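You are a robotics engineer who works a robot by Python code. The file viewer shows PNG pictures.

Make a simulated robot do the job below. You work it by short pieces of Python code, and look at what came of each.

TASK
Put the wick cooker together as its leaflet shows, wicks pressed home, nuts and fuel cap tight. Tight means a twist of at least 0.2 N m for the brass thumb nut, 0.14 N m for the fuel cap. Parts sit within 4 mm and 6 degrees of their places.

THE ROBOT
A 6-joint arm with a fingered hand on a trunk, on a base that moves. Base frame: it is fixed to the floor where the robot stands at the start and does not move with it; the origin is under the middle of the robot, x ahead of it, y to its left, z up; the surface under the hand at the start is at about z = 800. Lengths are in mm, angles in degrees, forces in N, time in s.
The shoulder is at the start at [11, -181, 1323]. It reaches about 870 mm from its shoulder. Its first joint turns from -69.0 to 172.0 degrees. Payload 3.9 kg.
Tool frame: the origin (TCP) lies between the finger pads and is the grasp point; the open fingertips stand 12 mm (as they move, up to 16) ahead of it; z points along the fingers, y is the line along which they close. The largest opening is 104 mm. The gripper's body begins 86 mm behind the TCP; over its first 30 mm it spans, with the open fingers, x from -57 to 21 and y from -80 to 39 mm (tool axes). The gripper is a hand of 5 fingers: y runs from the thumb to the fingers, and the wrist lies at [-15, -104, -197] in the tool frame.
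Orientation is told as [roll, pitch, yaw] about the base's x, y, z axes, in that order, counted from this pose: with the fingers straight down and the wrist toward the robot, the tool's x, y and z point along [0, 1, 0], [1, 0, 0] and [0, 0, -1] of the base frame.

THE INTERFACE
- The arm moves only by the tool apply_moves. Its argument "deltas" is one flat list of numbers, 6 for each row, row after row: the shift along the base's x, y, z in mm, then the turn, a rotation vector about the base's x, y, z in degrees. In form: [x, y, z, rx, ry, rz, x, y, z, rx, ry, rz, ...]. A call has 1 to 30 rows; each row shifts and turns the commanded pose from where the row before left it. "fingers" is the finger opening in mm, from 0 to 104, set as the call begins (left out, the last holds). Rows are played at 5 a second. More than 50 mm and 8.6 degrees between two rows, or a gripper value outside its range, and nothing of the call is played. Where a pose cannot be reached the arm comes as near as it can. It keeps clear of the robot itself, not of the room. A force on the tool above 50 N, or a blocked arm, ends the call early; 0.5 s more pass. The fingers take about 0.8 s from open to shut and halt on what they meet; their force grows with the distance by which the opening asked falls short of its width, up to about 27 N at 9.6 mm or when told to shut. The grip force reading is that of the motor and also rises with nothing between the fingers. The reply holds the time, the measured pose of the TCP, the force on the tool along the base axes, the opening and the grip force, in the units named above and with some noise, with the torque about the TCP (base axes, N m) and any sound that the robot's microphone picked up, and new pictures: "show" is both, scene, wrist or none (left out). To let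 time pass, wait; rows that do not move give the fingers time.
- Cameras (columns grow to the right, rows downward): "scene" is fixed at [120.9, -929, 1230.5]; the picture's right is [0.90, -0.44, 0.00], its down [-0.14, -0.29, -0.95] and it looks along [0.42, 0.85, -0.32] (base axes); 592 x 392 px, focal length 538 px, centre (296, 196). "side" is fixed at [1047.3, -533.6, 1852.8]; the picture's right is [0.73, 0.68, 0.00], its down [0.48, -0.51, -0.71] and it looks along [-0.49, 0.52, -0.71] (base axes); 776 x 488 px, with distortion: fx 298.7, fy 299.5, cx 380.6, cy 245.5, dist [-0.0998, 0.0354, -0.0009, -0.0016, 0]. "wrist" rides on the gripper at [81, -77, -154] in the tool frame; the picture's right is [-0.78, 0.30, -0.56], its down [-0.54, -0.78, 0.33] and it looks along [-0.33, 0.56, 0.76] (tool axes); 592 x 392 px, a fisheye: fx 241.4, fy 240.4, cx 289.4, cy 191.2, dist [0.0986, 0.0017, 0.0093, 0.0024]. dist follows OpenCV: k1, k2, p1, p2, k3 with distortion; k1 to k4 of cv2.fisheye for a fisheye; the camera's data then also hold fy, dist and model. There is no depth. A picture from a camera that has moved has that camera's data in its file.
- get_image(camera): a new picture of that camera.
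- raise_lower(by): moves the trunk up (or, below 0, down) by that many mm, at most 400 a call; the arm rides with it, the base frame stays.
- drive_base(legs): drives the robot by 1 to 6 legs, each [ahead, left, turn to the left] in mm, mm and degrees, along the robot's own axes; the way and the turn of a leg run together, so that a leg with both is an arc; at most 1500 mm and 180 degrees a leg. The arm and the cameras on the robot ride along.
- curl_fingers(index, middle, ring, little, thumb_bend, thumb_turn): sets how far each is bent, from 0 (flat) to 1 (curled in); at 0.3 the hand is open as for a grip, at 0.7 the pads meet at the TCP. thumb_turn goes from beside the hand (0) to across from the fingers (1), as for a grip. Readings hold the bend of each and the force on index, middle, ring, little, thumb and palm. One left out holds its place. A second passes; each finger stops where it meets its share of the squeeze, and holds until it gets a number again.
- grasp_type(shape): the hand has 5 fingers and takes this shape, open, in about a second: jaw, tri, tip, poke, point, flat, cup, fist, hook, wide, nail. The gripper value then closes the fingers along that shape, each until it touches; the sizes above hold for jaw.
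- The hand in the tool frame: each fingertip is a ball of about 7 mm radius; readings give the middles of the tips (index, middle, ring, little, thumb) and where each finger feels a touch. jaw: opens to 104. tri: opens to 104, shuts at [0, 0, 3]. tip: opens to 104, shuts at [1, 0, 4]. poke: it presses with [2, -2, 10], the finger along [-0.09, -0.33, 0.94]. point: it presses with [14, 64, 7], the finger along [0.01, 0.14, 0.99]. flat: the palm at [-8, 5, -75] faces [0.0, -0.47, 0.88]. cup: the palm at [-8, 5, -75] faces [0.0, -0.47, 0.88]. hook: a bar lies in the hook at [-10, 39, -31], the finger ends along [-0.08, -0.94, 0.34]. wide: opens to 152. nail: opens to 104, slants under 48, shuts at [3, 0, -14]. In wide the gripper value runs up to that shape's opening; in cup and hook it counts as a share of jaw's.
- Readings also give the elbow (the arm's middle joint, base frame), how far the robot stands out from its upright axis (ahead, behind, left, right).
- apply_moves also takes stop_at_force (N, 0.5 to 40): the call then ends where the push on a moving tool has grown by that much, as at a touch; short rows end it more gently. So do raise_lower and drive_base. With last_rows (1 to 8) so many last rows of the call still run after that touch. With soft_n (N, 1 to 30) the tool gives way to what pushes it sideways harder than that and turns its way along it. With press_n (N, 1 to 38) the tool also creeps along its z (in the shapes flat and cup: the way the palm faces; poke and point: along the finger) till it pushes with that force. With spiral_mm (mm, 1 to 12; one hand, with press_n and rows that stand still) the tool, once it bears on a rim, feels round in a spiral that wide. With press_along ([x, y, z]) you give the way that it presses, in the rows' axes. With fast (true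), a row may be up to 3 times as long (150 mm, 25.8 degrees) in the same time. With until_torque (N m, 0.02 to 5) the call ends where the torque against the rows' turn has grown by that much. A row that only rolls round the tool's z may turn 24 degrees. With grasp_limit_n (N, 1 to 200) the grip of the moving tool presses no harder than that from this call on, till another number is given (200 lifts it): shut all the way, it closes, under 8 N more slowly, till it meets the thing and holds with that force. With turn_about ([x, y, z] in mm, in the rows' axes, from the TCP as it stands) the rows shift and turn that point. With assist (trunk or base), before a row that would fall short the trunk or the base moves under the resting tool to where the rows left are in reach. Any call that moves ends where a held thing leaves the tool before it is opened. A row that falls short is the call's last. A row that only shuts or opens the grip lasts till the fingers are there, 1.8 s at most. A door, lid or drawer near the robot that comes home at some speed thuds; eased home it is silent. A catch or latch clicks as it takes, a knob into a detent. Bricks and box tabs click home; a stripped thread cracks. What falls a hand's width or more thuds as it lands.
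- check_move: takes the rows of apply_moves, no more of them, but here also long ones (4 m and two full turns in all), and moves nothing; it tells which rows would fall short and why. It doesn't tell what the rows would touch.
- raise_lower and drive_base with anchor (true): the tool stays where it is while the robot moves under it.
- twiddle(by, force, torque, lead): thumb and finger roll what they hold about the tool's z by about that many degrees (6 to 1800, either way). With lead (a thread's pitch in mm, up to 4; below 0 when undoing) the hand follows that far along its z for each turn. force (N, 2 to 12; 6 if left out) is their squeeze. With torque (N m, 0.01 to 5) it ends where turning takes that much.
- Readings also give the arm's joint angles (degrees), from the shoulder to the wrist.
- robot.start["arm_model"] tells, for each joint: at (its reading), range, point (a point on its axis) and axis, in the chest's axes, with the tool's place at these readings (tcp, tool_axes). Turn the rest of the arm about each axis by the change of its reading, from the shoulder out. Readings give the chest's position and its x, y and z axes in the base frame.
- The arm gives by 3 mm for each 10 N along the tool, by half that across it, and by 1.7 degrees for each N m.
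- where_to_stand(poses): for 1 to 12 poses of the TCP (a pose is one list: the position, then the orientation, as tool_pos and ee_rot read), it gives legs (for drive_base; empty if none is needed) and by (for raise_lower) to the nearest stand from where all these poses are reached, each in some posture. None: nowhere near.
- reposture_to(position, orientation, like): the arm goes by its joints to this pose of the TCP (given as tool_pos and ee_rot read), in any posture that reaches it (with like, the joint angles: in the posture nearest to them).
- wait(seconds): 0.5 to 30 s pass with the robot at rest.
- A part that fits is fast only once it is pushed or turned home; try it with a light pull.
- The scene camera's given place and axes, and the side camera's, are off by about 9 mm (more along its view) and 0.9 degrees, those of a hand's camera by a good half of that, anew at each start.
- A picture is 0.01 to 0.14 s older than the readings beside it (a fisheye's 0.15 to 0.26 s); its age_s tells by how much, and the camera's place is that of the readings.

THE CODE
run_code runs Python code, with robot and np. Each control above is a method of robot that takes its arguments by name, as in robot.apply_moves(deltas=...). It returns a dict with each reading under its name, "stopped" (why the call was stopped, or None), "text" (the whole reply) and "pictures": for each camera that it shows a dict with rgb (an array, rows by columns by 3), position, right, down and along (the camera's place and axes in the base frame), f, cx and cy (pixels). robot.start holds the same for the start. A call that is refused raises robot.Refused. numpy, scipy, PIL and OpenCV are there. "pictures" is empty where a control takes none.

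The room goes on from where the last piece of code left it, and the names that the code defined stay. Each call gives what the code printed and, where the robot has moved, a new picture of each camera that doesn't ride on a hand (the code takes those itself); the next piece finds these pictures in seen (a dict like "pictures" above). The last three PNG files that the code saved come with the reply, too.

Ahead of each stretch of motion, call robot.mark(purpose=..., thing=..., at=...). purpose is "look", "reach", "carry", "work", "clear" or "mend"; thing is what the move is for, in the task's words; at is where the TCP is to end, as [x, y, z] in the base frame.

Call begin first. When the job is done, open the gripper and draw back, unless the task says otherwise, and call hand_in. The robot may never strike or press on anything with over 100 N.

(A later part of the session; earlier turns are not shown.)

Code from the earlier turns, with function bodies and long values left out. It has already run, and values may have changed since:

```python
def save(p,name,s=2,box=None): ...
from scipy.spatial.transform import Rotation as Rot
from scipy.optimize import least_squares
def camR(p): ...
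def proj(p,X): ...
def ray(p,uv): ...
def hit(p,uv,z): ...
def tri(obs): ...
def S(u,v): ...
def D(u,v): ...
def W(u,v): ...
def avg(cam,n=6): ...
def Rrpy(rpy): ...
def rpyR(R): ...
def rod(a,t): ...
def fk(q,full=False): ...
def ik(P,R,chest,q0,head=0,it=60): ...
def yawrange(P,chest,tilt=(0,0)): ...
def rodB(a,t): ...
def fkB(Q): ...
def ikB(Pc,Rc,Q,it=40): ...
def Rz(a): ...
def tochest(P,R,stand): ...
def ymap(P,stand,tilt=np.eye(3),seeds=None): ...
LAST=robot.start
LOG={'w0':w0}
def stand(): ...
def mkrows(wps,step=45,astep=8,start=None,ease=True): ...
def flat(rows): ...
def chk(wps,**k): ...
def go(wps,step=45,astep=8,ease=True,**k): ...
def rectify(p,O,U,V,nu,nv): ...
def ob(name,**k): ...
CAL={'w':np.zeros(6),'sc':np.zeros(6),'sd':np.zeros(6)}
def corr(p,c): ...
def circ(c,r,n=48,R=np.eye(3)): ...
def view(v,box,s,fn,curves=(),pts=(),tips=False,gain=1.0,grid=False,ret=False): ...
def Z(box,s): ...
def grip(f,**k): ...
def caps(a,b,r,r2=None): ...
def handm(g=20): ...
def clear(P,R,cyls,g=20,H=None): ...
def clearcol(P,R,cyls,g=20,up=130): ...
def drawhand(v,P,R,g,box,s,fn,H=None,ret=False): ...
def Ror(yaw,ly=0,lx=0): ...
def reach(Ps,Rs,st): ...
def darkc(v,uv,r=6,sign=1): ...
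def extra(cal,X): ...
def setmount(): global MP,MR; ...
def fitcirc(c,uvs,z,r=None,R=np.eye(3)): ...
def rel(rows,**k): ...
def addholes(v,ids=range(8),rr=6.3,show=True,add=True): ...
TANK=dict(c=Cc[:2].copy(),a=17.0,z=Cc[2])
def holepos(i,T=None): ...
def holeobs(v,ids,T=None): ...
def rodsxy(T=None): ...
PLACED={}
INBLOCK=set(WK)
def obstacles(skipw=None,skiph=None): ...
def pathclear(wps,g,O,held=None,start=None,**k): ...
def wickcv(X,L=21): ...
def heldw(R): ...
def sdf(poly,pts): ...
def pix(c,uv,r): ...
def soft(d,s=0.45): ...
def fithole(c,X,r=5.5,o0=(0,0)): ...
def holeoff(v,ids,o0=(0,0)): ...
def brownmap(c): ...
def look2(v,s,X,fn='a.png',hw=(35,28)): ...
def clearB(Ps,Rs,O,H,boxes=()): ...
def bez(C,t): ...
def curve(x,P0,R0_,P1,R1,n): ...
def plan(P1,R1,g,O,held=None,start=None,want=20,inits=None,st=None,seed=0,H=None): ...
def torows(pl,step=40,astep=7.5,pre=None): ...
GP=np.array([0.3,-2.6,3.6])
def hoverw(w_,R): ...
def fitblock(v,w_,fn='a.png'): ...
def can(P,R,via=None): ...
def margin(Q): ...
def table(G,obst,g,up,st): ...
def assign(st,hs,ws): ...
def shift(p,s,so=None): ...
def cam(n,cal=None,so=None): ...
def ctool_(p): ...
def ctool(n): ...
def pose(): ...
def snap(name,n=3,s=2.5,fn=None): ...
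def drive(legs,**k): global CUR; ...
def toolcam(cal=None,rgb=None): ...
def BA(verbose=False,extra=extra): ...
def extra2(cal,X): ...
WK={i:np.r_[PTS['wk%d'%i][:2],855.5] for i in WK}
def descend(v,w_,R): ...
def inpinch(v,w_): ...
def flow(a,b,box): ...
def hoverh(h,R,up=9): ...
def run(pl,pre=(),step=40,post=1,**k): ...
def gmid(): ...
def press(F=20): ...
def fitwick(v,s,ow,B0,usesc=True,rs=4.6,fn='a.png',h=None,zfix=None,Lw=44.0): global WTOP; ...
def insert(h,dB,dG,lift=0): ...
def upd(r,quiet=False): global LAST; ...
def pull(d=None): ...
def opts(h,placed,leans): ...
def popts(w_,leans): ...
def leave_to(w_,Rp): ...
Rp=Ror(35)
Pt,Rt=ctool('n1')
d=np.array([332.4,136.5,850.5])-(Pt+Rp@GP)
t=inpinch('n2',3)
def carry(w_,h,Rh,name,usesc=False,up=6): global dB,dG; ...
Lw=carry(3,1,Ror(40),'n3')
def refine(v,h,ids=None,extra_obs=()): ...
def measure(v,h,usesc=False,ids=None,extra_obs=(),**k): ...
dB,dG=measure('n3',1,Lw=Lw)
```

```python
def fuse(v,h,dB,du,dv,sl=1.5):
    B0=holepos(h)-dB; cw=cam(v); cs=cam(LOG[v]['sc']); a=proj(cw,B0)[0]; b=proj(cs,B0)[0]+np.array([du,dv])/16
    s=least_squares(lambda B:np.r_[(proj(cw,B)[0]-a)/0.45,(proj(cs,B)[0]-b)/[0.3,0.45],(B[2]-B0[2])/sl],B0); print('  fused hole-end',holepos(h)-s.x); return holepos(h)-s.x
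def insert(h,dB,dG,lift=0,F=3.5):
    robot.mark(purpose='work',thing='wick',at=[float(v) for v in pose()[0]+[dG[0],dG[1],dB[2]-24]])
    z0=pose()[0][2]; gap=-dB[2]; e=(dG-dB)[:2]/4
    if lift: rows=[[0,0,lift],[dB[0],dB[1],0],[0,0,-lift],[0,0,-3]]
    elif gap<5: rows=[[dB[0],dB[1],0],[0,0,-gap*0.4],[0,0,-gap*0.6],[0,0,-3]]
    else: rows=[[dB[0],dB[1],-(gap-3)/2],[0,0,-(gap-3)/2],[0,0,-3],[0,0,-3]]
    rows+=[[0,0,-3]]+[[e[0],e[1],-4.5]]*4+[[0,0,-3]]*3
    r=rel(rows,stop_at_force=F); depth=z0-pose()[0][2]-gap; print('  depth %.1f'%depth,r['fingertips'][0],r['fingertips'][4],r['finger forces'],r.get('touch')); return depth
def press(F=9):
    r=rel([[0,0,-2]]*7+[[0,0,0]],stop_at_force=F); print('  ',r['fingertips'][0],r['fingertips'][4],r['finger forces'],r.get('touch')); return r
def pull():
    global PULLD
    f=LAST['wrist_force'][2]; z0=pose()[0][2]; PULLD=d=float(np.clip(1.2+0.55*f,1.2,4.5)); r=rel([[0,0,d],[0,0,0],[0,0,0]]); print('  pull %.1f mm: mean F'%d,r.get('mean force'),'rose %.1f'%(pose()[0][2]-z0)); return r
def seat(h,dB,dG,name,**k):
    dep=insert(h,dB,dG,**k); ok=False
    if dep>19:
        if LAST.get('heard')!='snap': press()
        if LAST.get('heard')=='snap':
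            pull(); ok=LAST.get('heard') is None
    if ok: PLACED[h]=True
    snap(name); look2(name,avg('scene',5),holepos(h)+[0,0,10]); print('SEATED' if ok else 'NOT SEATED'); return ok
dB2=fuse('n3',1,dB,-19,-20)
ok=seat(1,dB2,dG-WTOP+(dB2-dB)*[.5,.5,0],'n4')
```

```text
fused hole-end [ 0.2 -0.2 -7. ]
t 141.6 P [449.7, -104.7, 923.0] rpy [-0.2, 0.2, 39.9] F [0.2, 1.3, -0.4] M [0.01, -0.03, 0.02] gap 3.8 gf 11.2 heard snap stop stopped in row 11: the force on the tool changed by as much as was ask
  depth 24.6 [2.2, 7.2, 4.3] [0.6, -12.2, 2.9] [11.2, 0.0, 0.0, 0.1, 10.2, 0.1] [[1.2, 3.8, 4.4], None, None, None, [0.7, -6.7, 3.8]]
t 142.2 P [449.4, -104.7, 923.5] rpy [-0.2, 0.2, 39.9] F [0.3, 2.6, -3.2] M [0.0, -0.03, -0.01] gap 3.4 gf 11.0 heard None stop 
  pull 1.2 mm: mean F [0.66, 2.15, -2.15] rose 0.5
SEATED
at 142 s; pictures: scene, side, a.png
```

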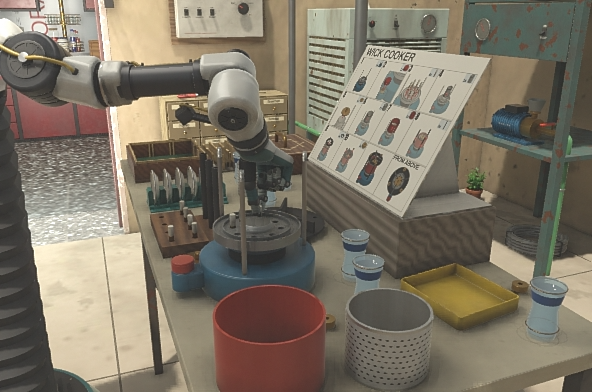

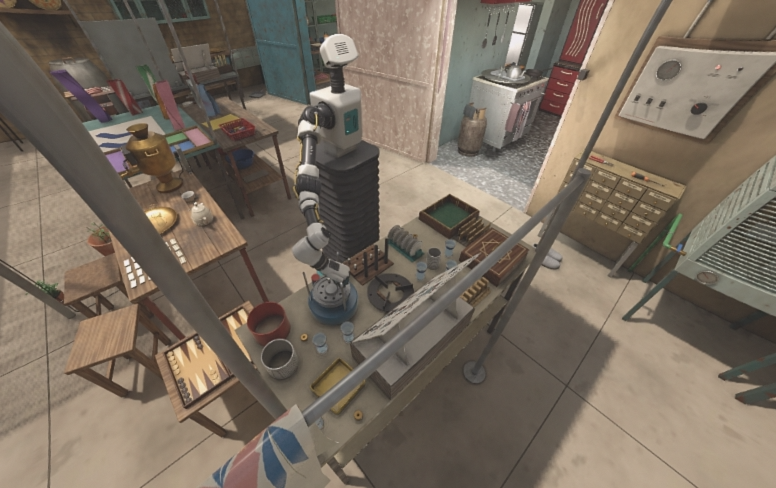

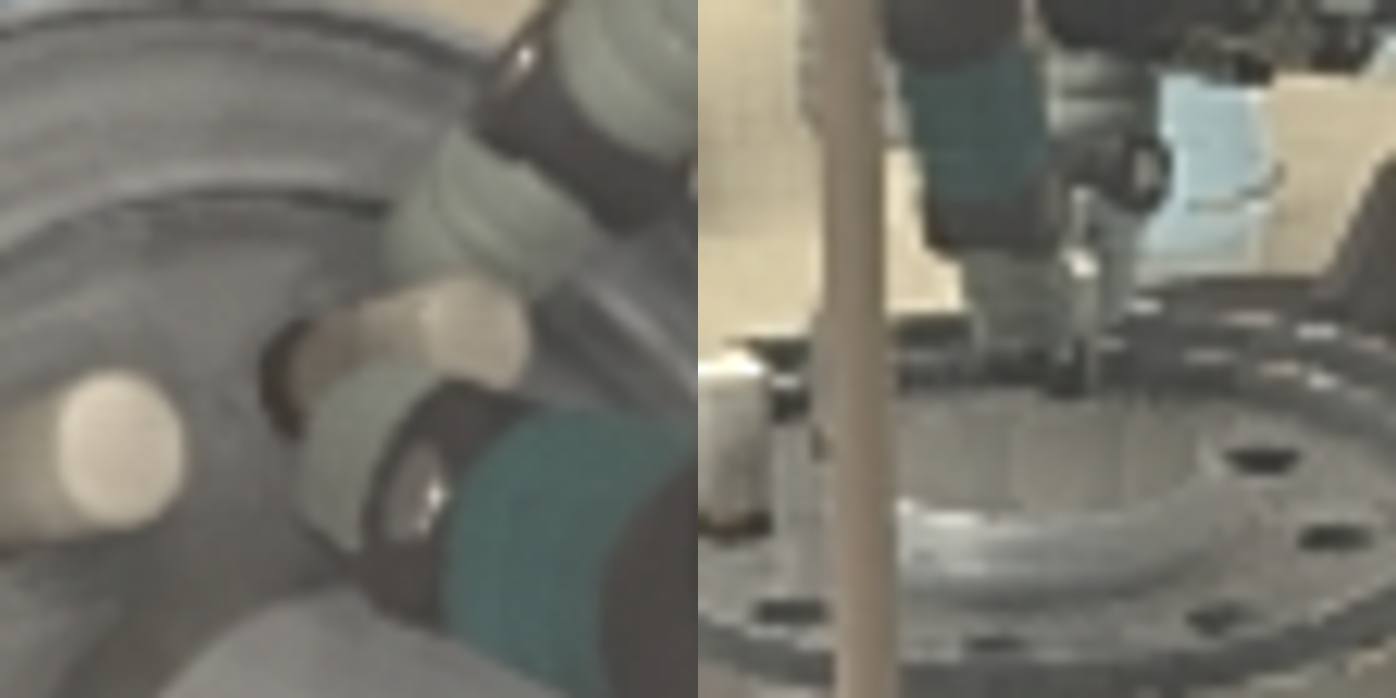

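```python
def release(g=19):
    robot.mark(purpose='clear',thing='wick',at=[float(v) for v in pose()[0]+[0,0,20]])
    r=rel([[0,0,-PULLD*0.8],[0,0,0]],fingers=g,grasp_limit_n=20); print('  ',r['finger forces']); return r
H=handm(18)[::2]; opts(2,[1,3],[(0,0),(10,0),(-10,0),(20,0)])
release(19)
```

```text
hole 2 (0, 0) 0:(14,-3) 10:(18,0) 20:(20,1) 30:(21,0) 40:(20,0) 50:(18,0)
hole 2 (10, 0) -30:(12,1) -20:(19,-2) -10:(23,-3) 0:(27,-3) 10:(19,-1) 30:(12,0)
hole 2 (-10, 0) 
hole 2 (20, 0) -40:(13,6) -30:(18,2) -20:(15,-1)
t 143.2 P [449.4, -105.4, 922.9] rpy [-0.2, 0.4, 39.9] F [0.1, 0.0, -0.5] M [0.01, -0.02, 0.01] gap 19.1 gf 0.1 heard None stop 
   [0.0, 0.0, 0.0, 0.0, 0.0, 0.0]
at 143 s; pictures: scene, side
```

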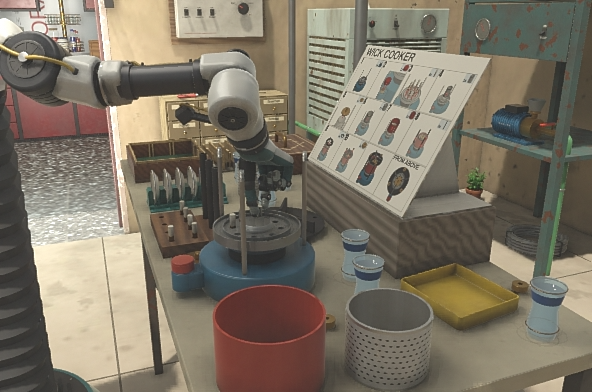

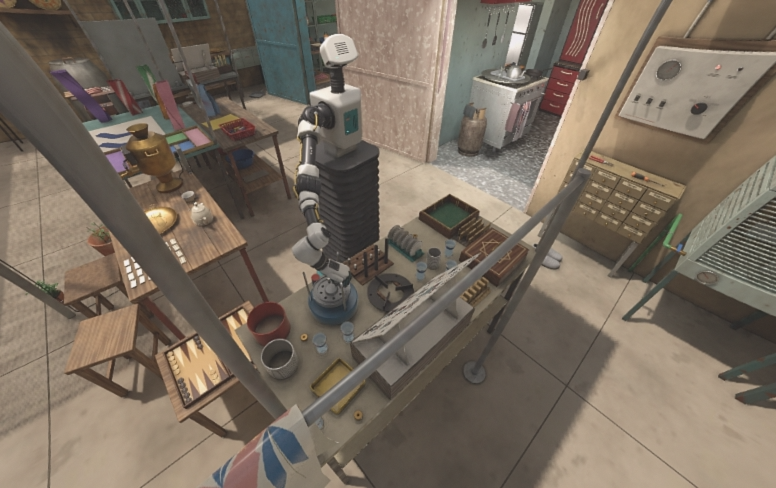

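```python
R2=Ror(22); G2=np.array([0.5,-1.5,3.6]); T=holepos(2)+[0,0,24.5-4.5]-R2@G2; P,R=pose()
robot.mark(purpose='mend',thing='wick',at=[float(v) for v in T])
wps=[(P+[0,0,21],R),(T+[0,0,20],R2)]
pathclear(wps,19,rodsxy()); rows=mkrows(wps,step=14); rel(list(rows)+[[0]*6]*2)
snap('n5'); refine('n5',None)
cv=sum([wickcv(holepos(i)+[0,0,24.5],22) for i in PLACED],[])
view('n5',(215,185,335,295),8,'a.png',cv,tips=True,gain=1.4); Pt,Rt=ctool('n5'); print(Pt,T-Pt)
```

```text
min clearance 14 at [ 449.4 -105.4  929.9] | profile [14 15 15 17 19 22 27 29 26] | reach margin 27
t 144.8 P [417.5, -100.5, 943.7] rpy [0.2, 0.0, 22.3] F [-0.6, 0.2, 0.1] M [-0.01, 0.0, 0.0] gap 18.6 gf 0.1 heard None stop 
   hole 0 [-0.   0.2] 0.09   hole 4 [ 0.2 -0.1] 0.07   hole 5 [0.  0.1] 0.06
  pose fix [-0.3  0.3  0.5  0.  -0.   0. ] resid 0.5
[416.6 -99.9 944.1] [  0.8  -1.5 -19.9]
at 145 s; pictures: scene, side, a.png
```

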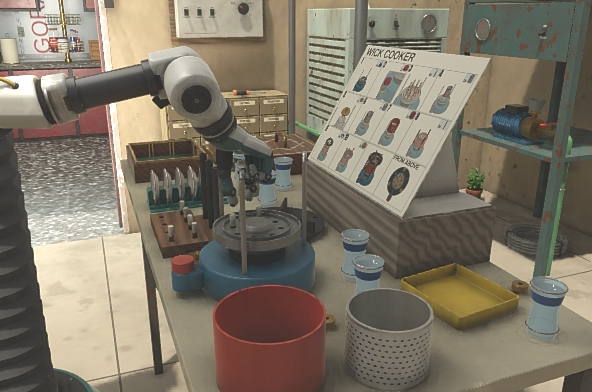

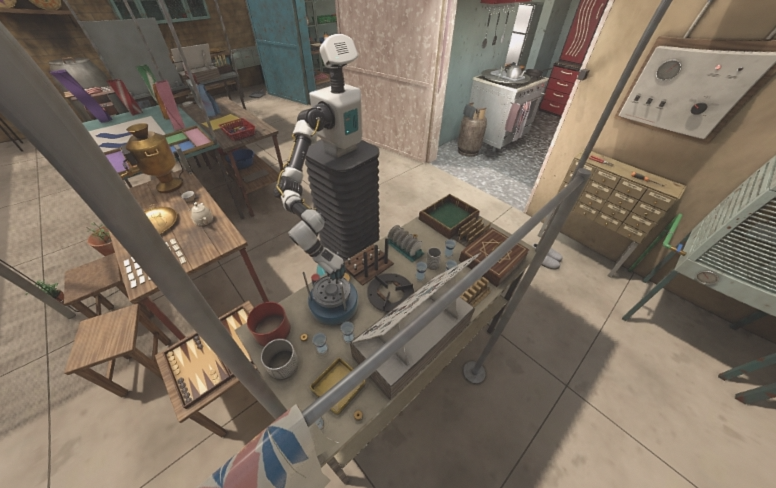

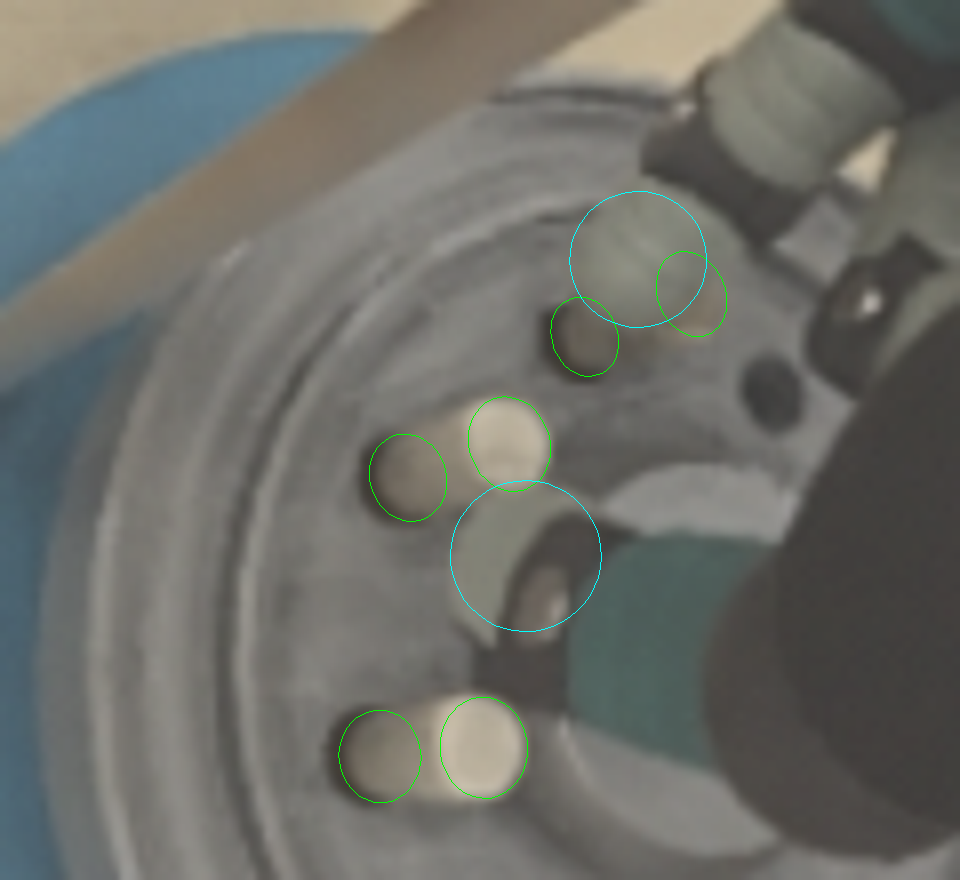

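```python
d=T-Pt
r=rel([[d[0],d[1],-5],[0,0,-5],[0,0,-5],[0,0,d[2]+15]],stop_at_force=2.5)
if not r['stopped']:
    r=grip(0,grasp_limit_n=11); print(r['fingertips'][0],r['fingertips'][4],r['finger forces'],r.get('touch'))
    r=pull()
```

```text
t 146.0 P [417.0, -102.2, 925.6] rpy [0.3, -0.1, 22.4] F [0.2, -0.2, -0.3] M [-0.02, 0.04, 0.02] gap 18.6 gf 0.0 heard None stop 
t 147.3 P [416.5, -101.9, 925.7] rpy [0.2, 0.0, 22.4] F [-0.4, -1.4, -0.6] M [0.01, 0.01, 0.03] gap 6.9 gf 11.2 heard None stop 
[2.5, 9.2, 4.8] [-0.4, -10.8, 3.1] [9.8, 0.0, 0.0, 0.0, 10.0, 0.1] [[0.7, 3.8, 3.6], None, None, None, [1.2, -6.3, 2.5]]
t 148.6 P [416.7, -102.0, 926.2] rpy [0.3, 0.0, 22.4] F [-0.3, -1.6, -2.1] M [-0.03, -0.03, -0.05] gap 6.6 gf 10.7 heard None stop 
  pull 1.2 mm: mean F [-0.99, -0.47, -0.62] rose 0.5
at 149 s; pictures: scene, side
```

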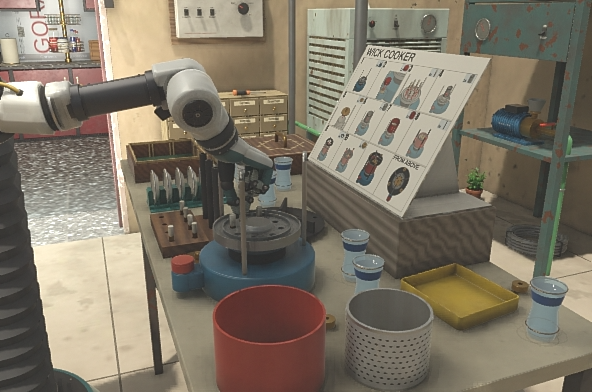

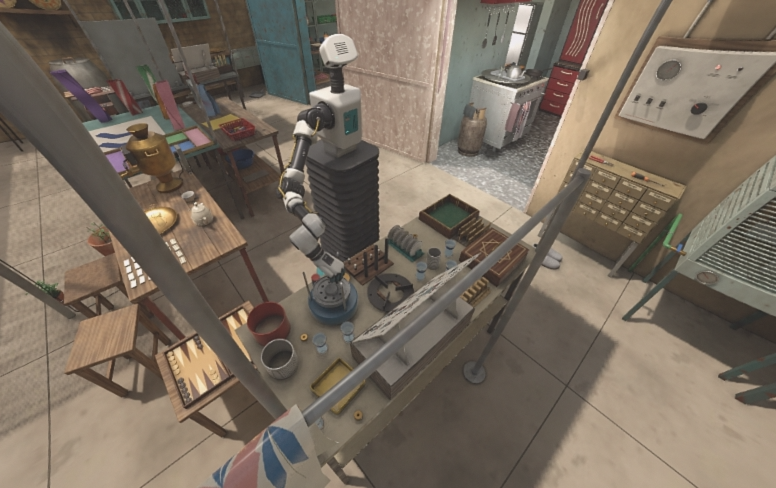

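```python
r=rel([[-0.4,-0.3,3],[0,0,7]])
robot.mark(purpose='work',thing='wick',at=[float(v) for v in T])
r=rel([[0,0,-4]]*2+[[0,0,-3]]*5,stop_at_force=4)
if r.get('heard')!='snap': r=press()
if r.get('heard')=='snap': r=pull()
```

```text
t 149.5 P [416.9, -101.4, 936.9] rpy [0.2, 0.0, 22.4] F [0.9, -0.1, 0.2] M [0.01, 0.0, -0.02] gap 7.6 gf 10.8 heard pop stop 
t 151.2 P [416.5, -102.1, 924.5] rpy [0.2, -0.1, 22.4] F [-0.1, -0.1, 2.4] M [-0.04, -0.02, 0.03] gap 7.6 gf 11.2 heard snap stop stopped in row 6: the force on the tool changed by as much as was aske
t 151.8 P [417.5, -102.0, 924.6] rpy [0.3, 0.0, 22.4] F [0.4, 0.4, -3.1] M [0.02, 0.03, 0.03] gap 7.3 gf 10.8 heard None stop 
  pull 2.5 mm: mean F [0.31, 0.29, -1.92] rose 0.1
at 152 s; pictures: scene, side
```

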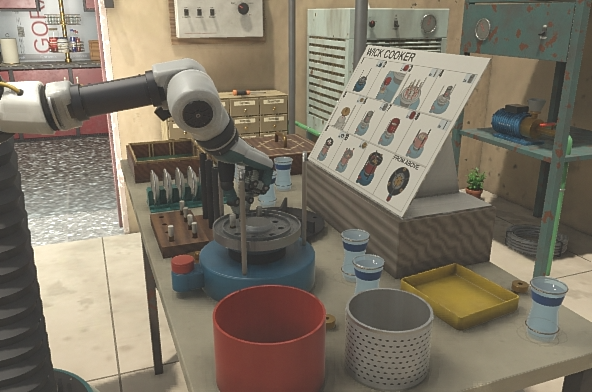

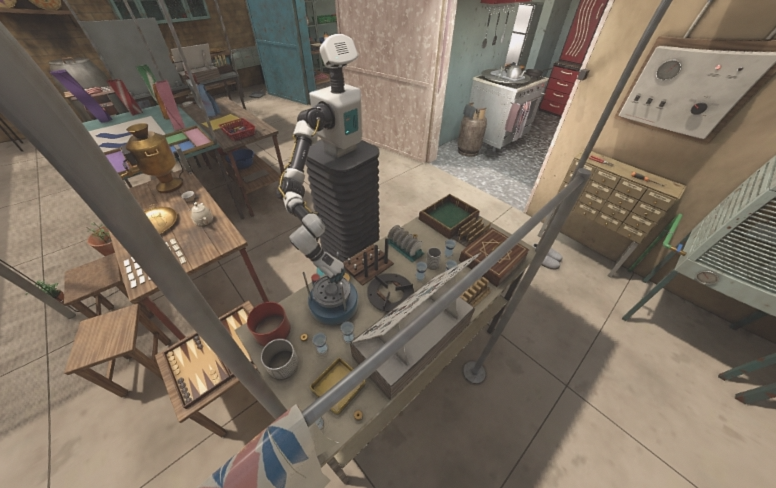

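```python
release(18)
R3=Ror(0); T=holepos(3)+[0,0,24.5-4.5]-R3@G2; P,R=pose()
robot.mark(purpose='mend',thing='wick',at=[float(v) for v in T])
wps=[(P+[0,0,21],R),(T+[0,0,20],R3)]
pathclear(wps,19,rodsxy()); rows=mkrows(wps,step=14); rel(list(rows)+[[0]*6]*2)
snap('n6'); refine('n6',None)
cv=sum([wickcv(holepos(i)+[0,0,24.5],22) for i in PLACED],[])
view('n6',(215,165,335,275),8,'a.png',cv,tips=True,gain=1.4); Pt,Rt=ctool('n6'); print(Pt,T-Pt)
```

```text
t 153.4 P [416.8, -101.9, 922.4] rpy [0.2, 0.0, 22.4] F [-0.4, -0.2, -0.3] M [0.02, 0.0, 0.01] gap 17.8 gf 0.0 heard None stop 
   [0.0, 0.0, 0.0, 0.0, 0.0, 0.0]
min clearance 22 at [ 416.8 -101.9  929.4] | profile [22 23 26 26 27 28 30 32 33 35 32] | reach margin 44
t 155.2 P [392.0, -122.3, 945.4] rpy [0.1, -0.3, -0.3] F [-0.5, -0.1, 0.6] M [0.0, 0.01, 0.01] gap 17.8 gf 0.0 heard None stop 
   hole 0 [-0.2  1.8] 0.06
  pose fix [ 1.7  0.8  0.6  0.  -0.   0. ] resid 0.2
[ 393.1 -121.1  946.3] [ -0.2  -0.6 -22.1]
at 155 s; pictures: scene, side, a.png
```

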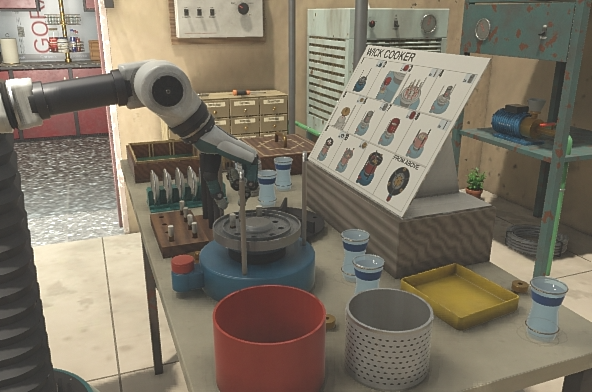

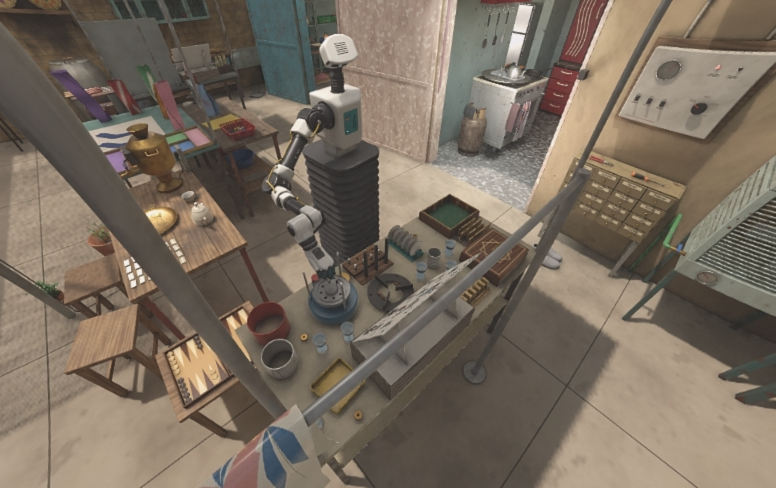

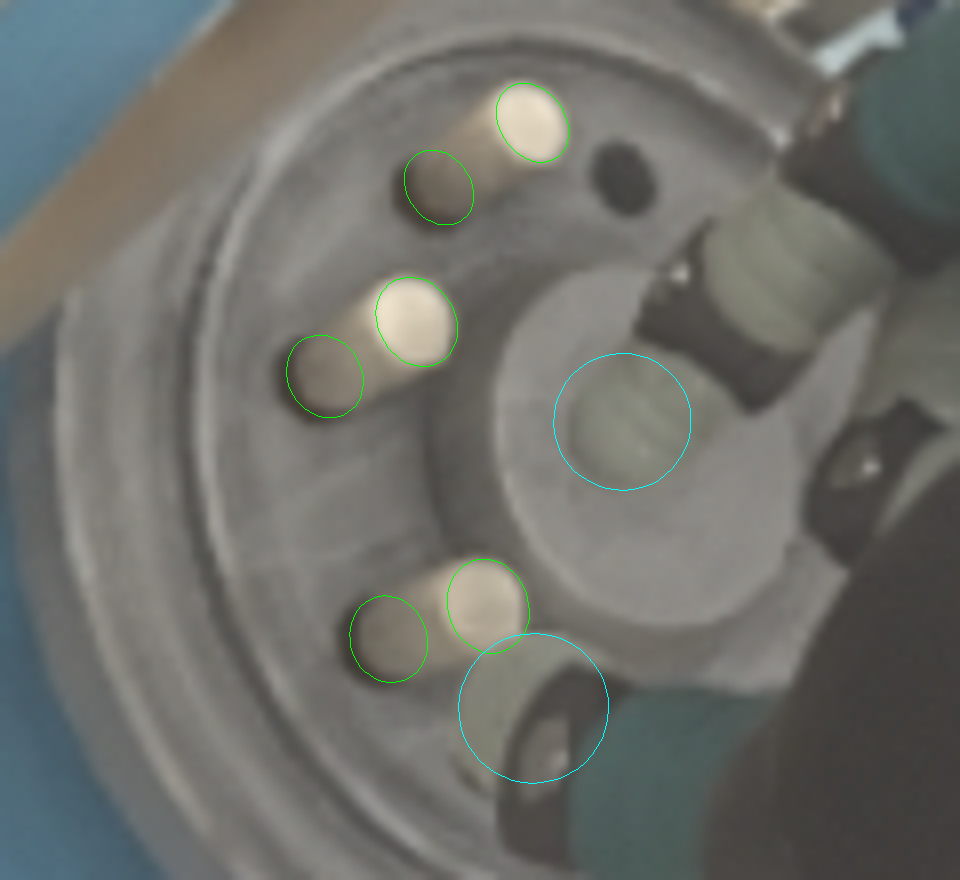

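```python
d=T-Pt
r=rel([[d[0],d[1],-5.5],[0,0,-5.5],[0,0,-5.5],[0,0,d[2]+17]],stop_at_force=2.5)
if not r['stopped']:
    r=grip(0,grasp_limit_n=11); print(r['fingertips'][0],r['fingertips'][4],r['finger forces'],r.get('touch'))
    z0=pose()[0][2]; PULLD=2.0; r=rel([[0,0,2.0]]+[[0,0,0]]*4); print(r['mean force'],pose()[0][2]-z0)
```

```text
t 156.6 P [393.1, -123.1, 922.9] rpy [0.2, -0.3, -0.3] F [0.3, 0.0, 0.3] M [-0.02, 0.0, -0.01] gap 17.8 gf 0.1 heard None stop 
t 157.9 P [393.1, -122.9, 922.7] rpy [0.2, -0.3, -0.3] F [0.0, -0.2, -0.5] M [-0.03, -0.03, 0.05] gap 5.7 gf 11.1 heard None stop 
[0.0, 7.7, 4.3] [0.3, -10.8, 2.7] [10.0, 0.1, 0.0, 0.0, 9.8, 0.0] [[0.8, 4.3, 4.7], None, None, None, [1.5, -7.2, 3.0]]
t 159.0 P [391.7, -123.5, 926.0] rpy [0.2, -0.3, -0.3] F [0.9, 0.5, 0.6] M [-0.01, -0.02, 0.0] gap 5.6 gf 10.7 heard None stop 
[0.1, 0.02, 0.14] 3.2999999999999545
at 159 s; pictures: scene, side
```

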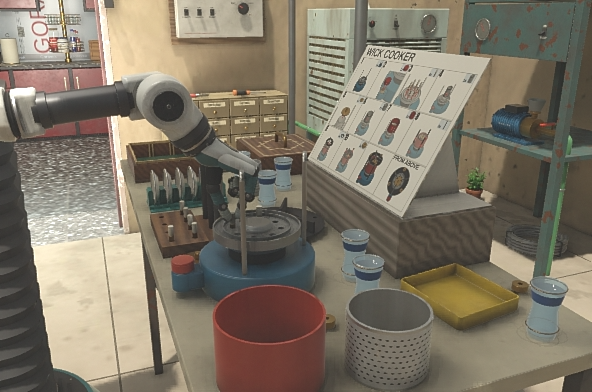

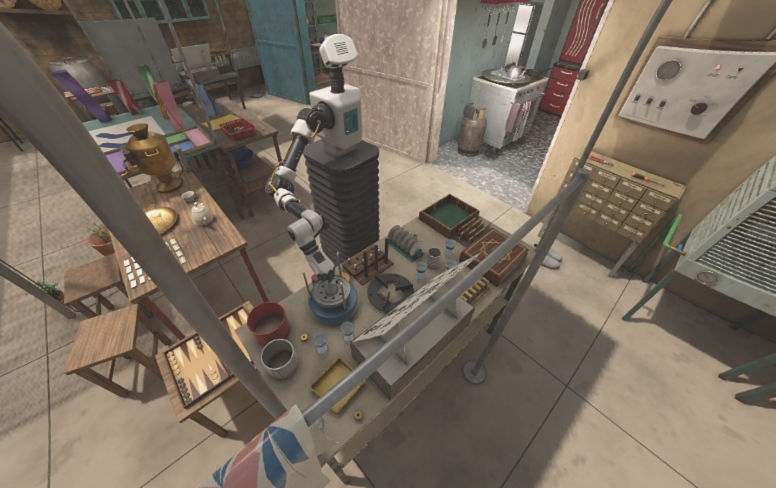

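```python
r=rel([[0,0,8]])
robot.mark(purpose='work',thing='wick',at=[float(v) for v in T])
r=rel([[0,0,-4]]*2+[[0,0,-3]]*5,stop_at_force=4)
if r.get('heard')!='snap': r=press()
if r.get('heard')=='snap': r=pull()
```

```text
t 159.7 P [393.1, -122.4, 933.1] rpy [0.2, -0.3, -0.3] F [0.0, 0.4, -0.1] M [-0.04, 0.01, 0.02] gap 5.7 gf 11.0 heard None stop 
t 161.3 P [393.1, -123.3, 923.0] rpy [0.1, -0.3, -0.3] F [0.1, -0.6, 1.5] M [0.0, 0.0, 0.02] gap 5.9 gf 11.3 heard snap stop stopped in row 6: the force on the tool changed by as much as was aske
t 162.1 P [392.9, -123.0, 923.3] rpy [0.1, -0.3, -0.3] F [1.1, -3.6, -1.6] M [-0.02, -0.05, 0.0] gap 5.8 gf 11.3 heard None stop 
  pull 2.0 mm: mean F [1.04, -2.8, -0.55] rose 0.3
at 162 s; pictures: scene, side
```

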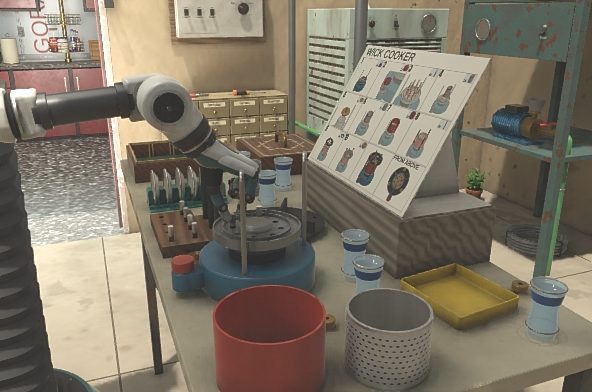

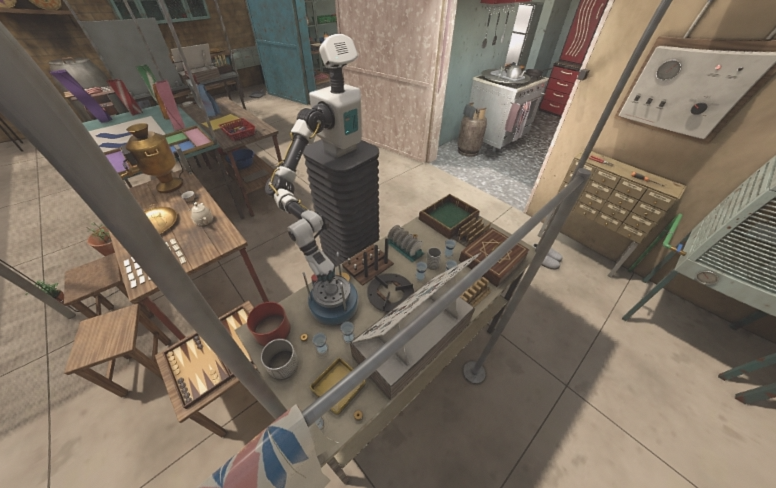

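```python
H=handm(19)[::2]; opts(4,[5,3,2,1],[(-25,0),(-22,0)]); opts(6,[5,4,3,2,1],[(-10,0)]); opts(5,[3,2,1],[(-30,0),(-27,0)])
def fetch(w_,Rp,name,inits=None):
    global t
    P,R=pose(); tgt=hoverw(w_,Rp)
    pl=plan(tgt,Rp,22,obstacles(),start=(P+[0,0,22],R),inits=inits)
    if not pl['ok']: return None
    robot.mark(purpose='reach',thing='wick',at=[float(v) for v in tgt-[0,0,26]])
    rows=[[0,0,8,0,0,0],[0,0,14,0,0,0]]+list(torows(pl))+[[0,0,-12,0,0,0],[0,0,-10,0,0,0],[0,0,-4,0,0,0],[0]*6]
    assert len(rows)<=30,len(rows)
    tx=robot.check_move(deltas=flat(rows))['text'].split('\n')[0]
    if not tx.startswith('every row'): print('NOT RUN:',tx); return None
    r=rel(rows); snap(name); t=inpinch(name,w_); print('  ',LAST['fingertips'][0],LAST['fingertips'][4]); return r
release(20)
Rp=Ror(45,-30); fetch(7,Rp,'p1')
```

```text
hole 4 (-25, 0) -10:(12,9) 0:(15,12) 10:(17,16) 20:(17,11) 30:(18,7) 40:(20,3) 50:(25,0) 60:(19,-4) 70:(13,-5)
hole 4 (-22, 0) -30:(12,3) -20:(16,6) -10:(18,9) 0:(21,12) 10:(22,16) 20:(22,12) 30:(22,8) 40:(22,3) 50:(21,0) 60:(15,-3)
hole 6 (-10, 0) -80:(16,18) -70:(18,15) -60:(21,13) -50:(23,10) -40:(23,7) -30:(19,4) -20:(15,1)
hole 5 (-30, 0) -60:(12,18) -10:(18,26) 0:(24,30) 10:(23,35) 20:(19,33) 30:(15,31)
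hole 5 (-27, 0) -60:(12,18) -20:(12,23) -10:(21,27) 0:(23,32) 10:(23,37) 20:(19,35) 30:(14,33)
t 162.9 P [393.1, -121.7, 922.2] rpy [0.2, -0.3, -0.2] F [0.6, 0.1, 0.6] M [0.0, -0.01, 0.0] gap 19.5 gf 0.1 heard None stop 
   [0.0, 0.0, 0.1, 0.1, 0.0, 0.1]
plan: length 334 shortfall 0.0 reach margin 13 zmax 955 [16 21 22 21 26 25 24 55 34 36 22 21]
t 167.4 P [377.9, 134.7, 853.5] rpy [-30.1, 0.0, 44.8] F [0.3, -0.5, -0.4] M [-0.05, 0.01, 0.0] gap 21.1 gf 0.1 heard None stop 
  wick top [367.3 145.8 855.5] vs map [-10.6  12.9   0. ] rms 2.04
  grasp point in tool [15.5 -0.2 -5.3] want [ 0.3 -2.6  3.6]
   [0.0, 17.2, 4.2] [-0.5, -18.2, 3.0]
at 167 s; pictures: scene, side, a.png
```

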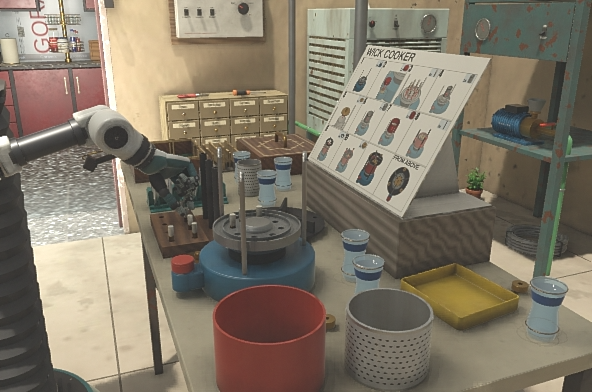

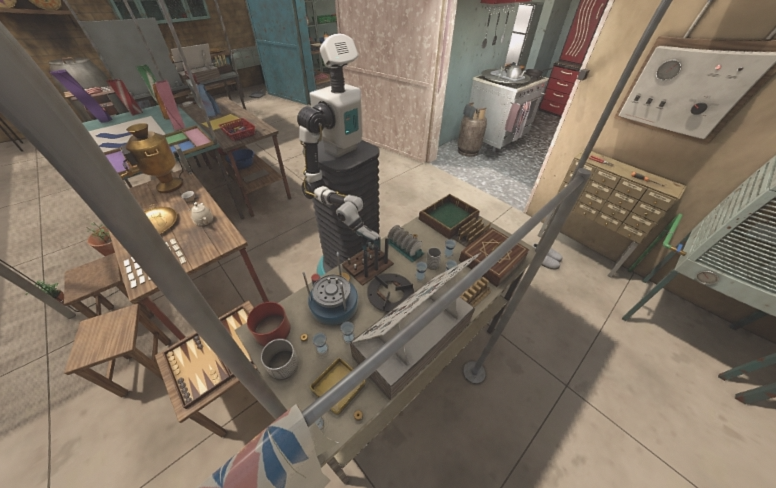

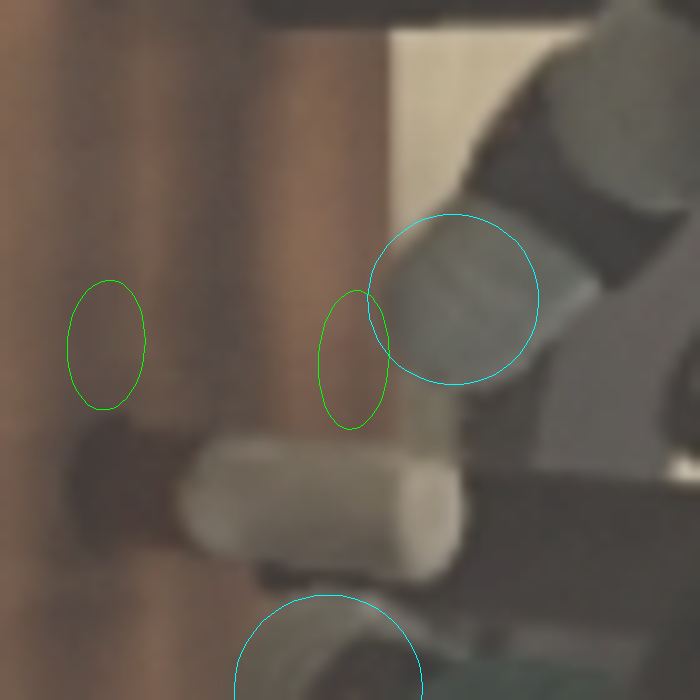

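```python
c=cam('p1'); uv0=proj(c,[367.3,145.8,855.5])[0]; z_=Z((int(uv0[0]-35),int(uv0[1]-35)),10); uv=z_(430,521)
def pinchfit(v,w_,uv):
    c=cam(v); Pt,Rt=ctool(v); s=least_squares(lambda X:np.r_[(proj(c,X)[0]-uv)/0.4,(X-WK[w_])/[1.2,1.2,1.0]],WK[w_]); X=s.x
    t=Rt.T@(X-[0,0,5]-Pt); d=Rt@(t-GP); print('  top',X,'vs map',X-WK[w_],'in tool',t,'move',d,'in pinch axes',np.array([d@np.cross(Rt[:,1],[0,0,1.]),d@Rt[:,1]])); 
    u=proj(c,X)[0]; view(v,(u[0]-35,u[1]-35,u[0]+35,u[1]+35),10,'a.png',wickcv(X,22),tips=True,gain=1.4); return d,X
d,X=pinchfit('p1',7,uv)
```

```text
top [377.2 131.1 855.3] vs map [-0.7 -1.8 -0.2] in tool [ 0.5 -3.5  3.6] move [-0.8 -0.5 -0.1] in pinch axes [-0.2 -0.9]
at 167 s; pictures: a.png
```

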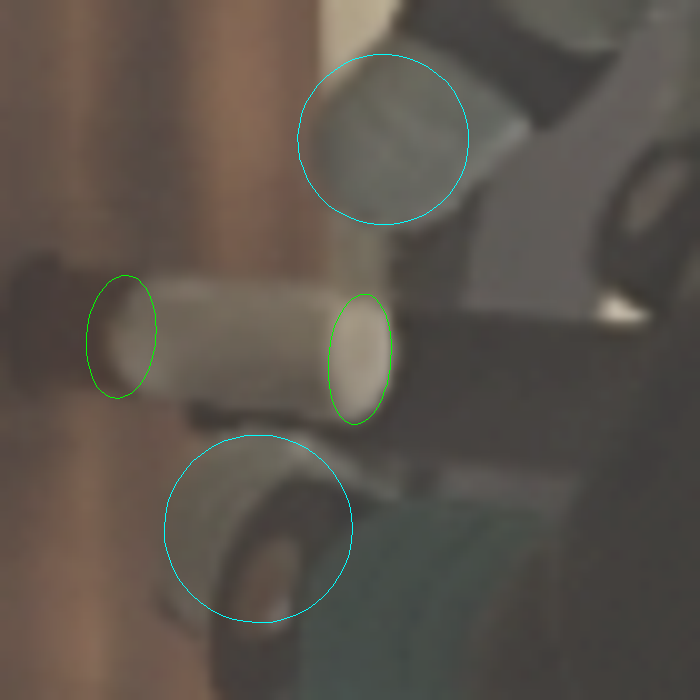

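```python
Lw=carry(7,5,Ror(8,-30),'p2')
```

```text
t 168.9 P [377.8, 134.5, 853.5] rpy [-30.2, 0.0, 44.8] F [-0.5, 0.2, -0.1] M [0.01, 0.0, 0.01] gap 7.1 gf 10.4 heard None stop 
   [1.6, 7.9, 4.4] [0.1, -11.6, 2.0] [9.9, 0.1, 0.0, 0.0, 9.9, 0.0] [[0.6, 2.7, 4.7], None, None, None, [-0.8, -7.1, 3.1]]
  Lw 43.80675367911249
plan: length 430 shortfall 0.0 reach margin 14 zmax 1042 [18 24 21 23 31 36 20 21 28 35 29 10]
t 172.6 P [409.7, -174.6, 952.8] rpy [-30.1, 0.1, 8.1] F [0.6, -0.1, 1.2] M [0.0, -0.02, -0.02] gap 4.7 gf 10.6 heard None stop 
   [0.7, 8.2, 3.7] [0.7, -11.4, 3.2] [9.8, 0.0, 0.1, 0.1, 9.8, 0.0]
   hole 0 [-1.1  0.3] 0.06   hole 4 [-1.4  0.3] 0.08   hole 6 [-1.2  0.4] 0.09
  pose fix [ 0.7 -0.3  0.8 -0.  -0.   0.1] resid 0.4
  wick end [ 406.5 -176.8  906.5] in tool [22.4 -4.9 41.4] len 43.8 off-centre [ 0.  -0.2  0. ] rms 0.76
  wick end [ 406.6 -176.8  906.4] in tool [22.4 -4.8 41.4] len 43.8 off-centre [ 0.1 -0.9  0. ] rms 0.81
  hole-end [ 1.2 -0.1 -5.8] hole-grasp [ -1.9  -0.9 -49.5]
at 173 s; pictures: scene, side, a.png
```

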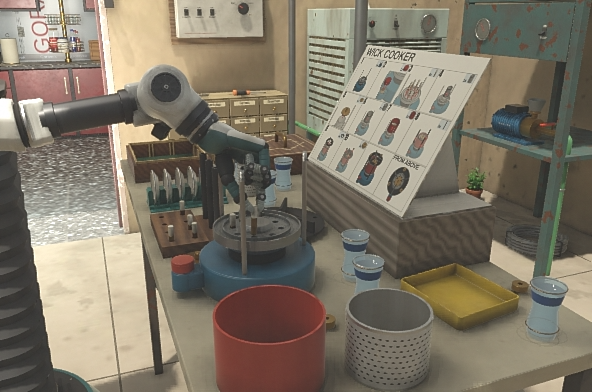

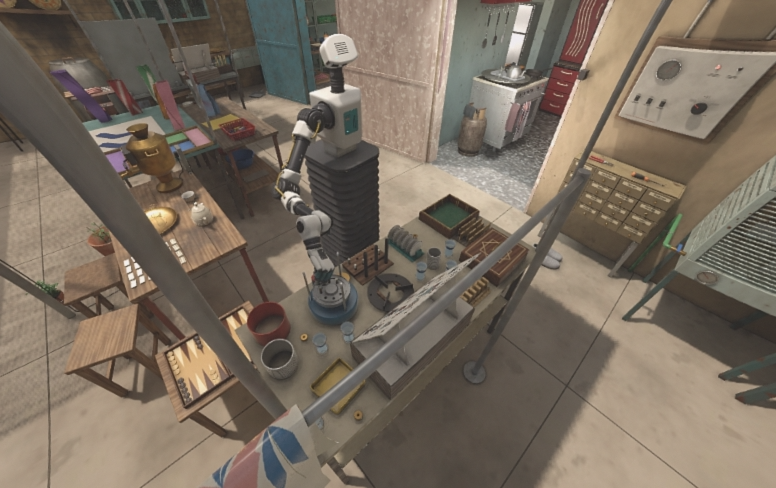

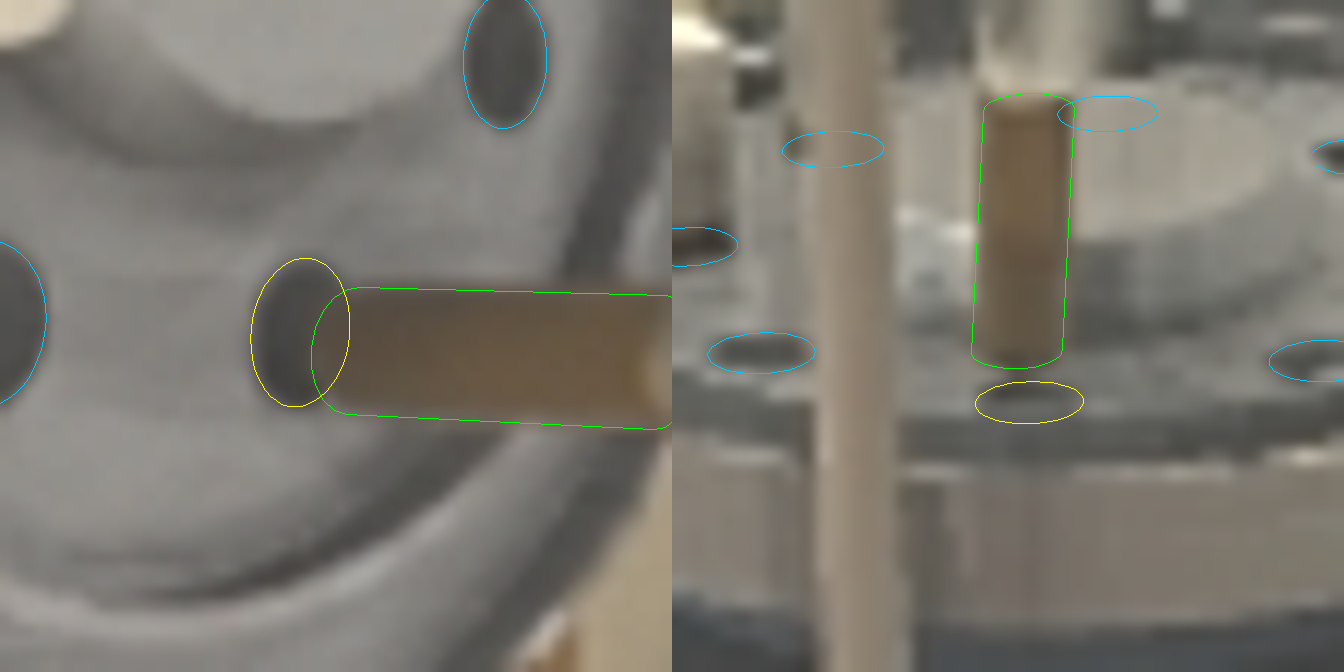

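```python
dB2=fuse('p2',5,dB,4,-4)
ok=seat(5,dB2,dG-WTOP+[0.9,0,0],'p3')
```

```text
fused hole-end [ 1.  -0.  -5.8]
t 175.5 P [410.0, -176.0, 923.5] rpy [-30.1, 0.0, 8.1] F [-0.5, -1.7, 1.0] M [0.01, -0.01, 0.01] gap 4.9 gf 10.4 heard snap stop stopped in row 12: the force on the tool changed by as much as was ask
  depth 23.5 [2.2, 8.0, 4.1] [0.6, -11.6, 3.9] [9.6, 0.1, 0.0, 0.0, 10.1, 0.0] [[2.3, 2.8, 4.1], None, None, None, [1.3, -7.4, 2.8]]
t 176.2 P [409.9, -176.1, 923.8] rpy [-30.1, 0.0, 8.1] F [-0.7, -0.9, -1.2] M [0.02, -0.06, 0.04] gap 4.9 gf 10.5 heard None stop 
  pull 1.8 mm: mean F [-0.88, -1.25, -1.13] rose 0.3
SEATED
at 176 s; pictures: scene, side, a.png
```

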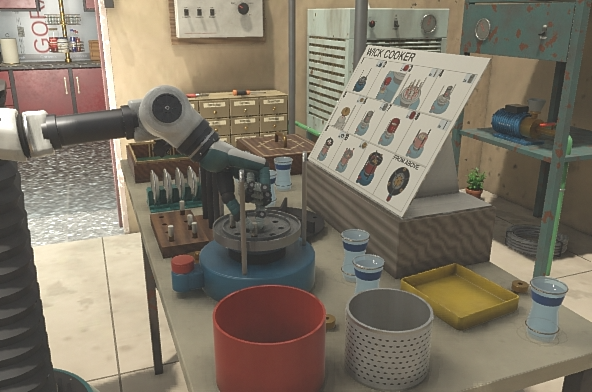

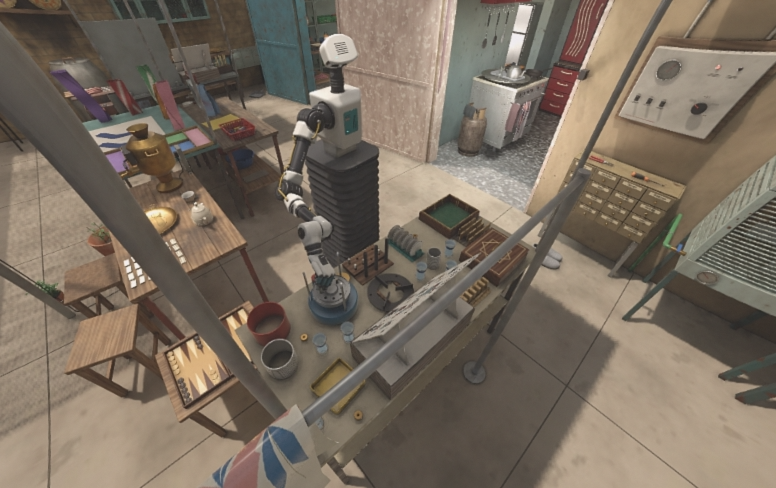

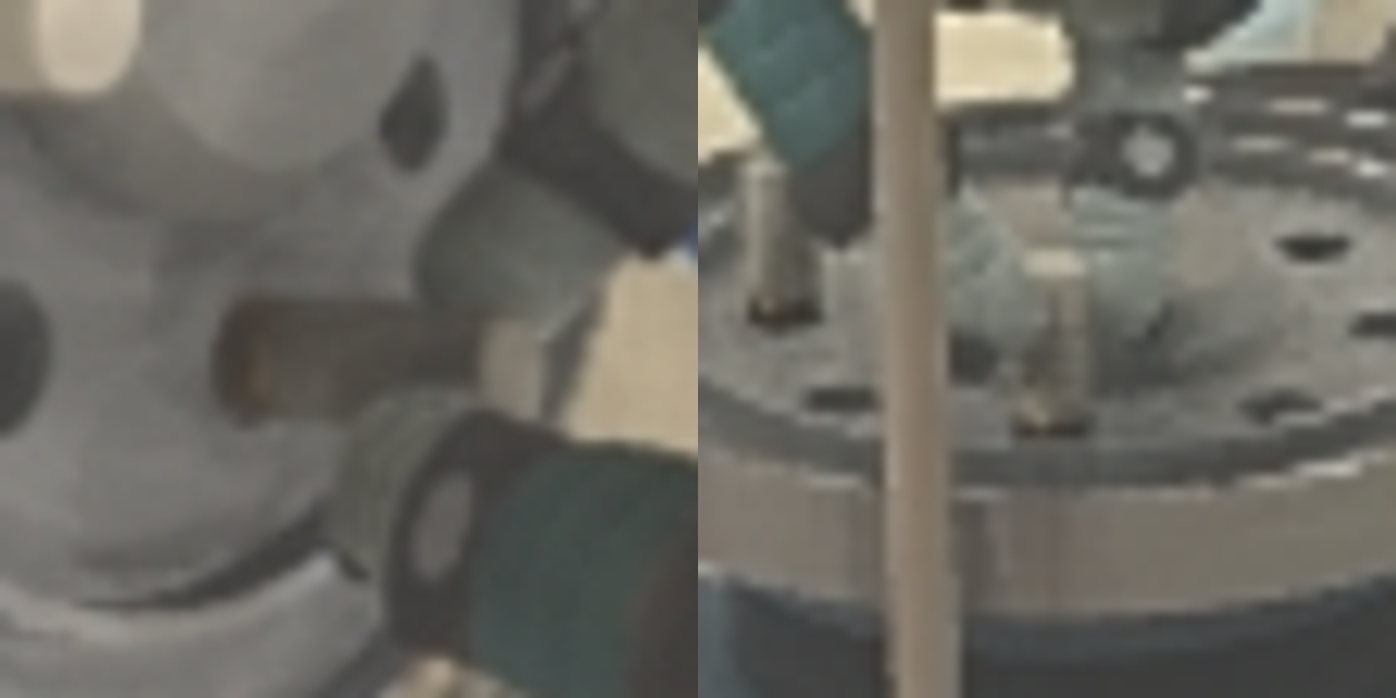

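```python
def inpinch(v,w_):
    global ZZ,UVT
    c=cam(v); u=proj(c,WK[w_])[0]; g=c['rgb'].astype(float).mean(2); poly=proj(c,circ(WK[w_],5,24)); best=None
    for du in np.arange(-5,5.1,0.25):
        for dv in np.arange(-5,5.1,0.25):
            pt=pix(c,u+[du,dv],12); s=sdf(poly+[du,dv],pt); y=g[pt[:,1],pt[:,0]]; wi=soft(s); wo=soft(s-1.5)-wi
            sc_=(wi*y).sum()/wi.sum()-(wo*y).sum()/wo.sum()
            if best is None or sc_>best[0]: best=(sc_,u+[du,dv])
    UVT=best[1]; d,X=pinchfit(v,w_,UVT); u=proj(c,X)[0]; ZZ=Z((int(u[0]-35),int(u[1]-35)),10); return d
release(20)
Rp=Ror(80,-24); fetch(8,Rp,'q1')
```

```text
t 177.8 P [410.1, -175.9, 924.0] rpy [-30.1, 0.0, 8.1] F [0.3, -0.3, 0.5] M [-0.01, -0.03, 0.0] gap 19.9 gf 0.1 heard None stop 
   [0.0, 0.1, 0.1, 0.1, 0.0, 0.1]
plan: length 421 shortfall 0.0 reach margin 23 zmax 954 [17 21 24 21 24 20 45 52 51 42 29 19]
NOT RUN: would fall short: row 8 (row 8: the arm can't take that pose from this posture; short by 8.0 mm and 2.0 degrees; another posture of the arm reaches the last pose; with assist the robot looks for a place from which the rows are in reach)
at 178 s; pictures: scene, side
```

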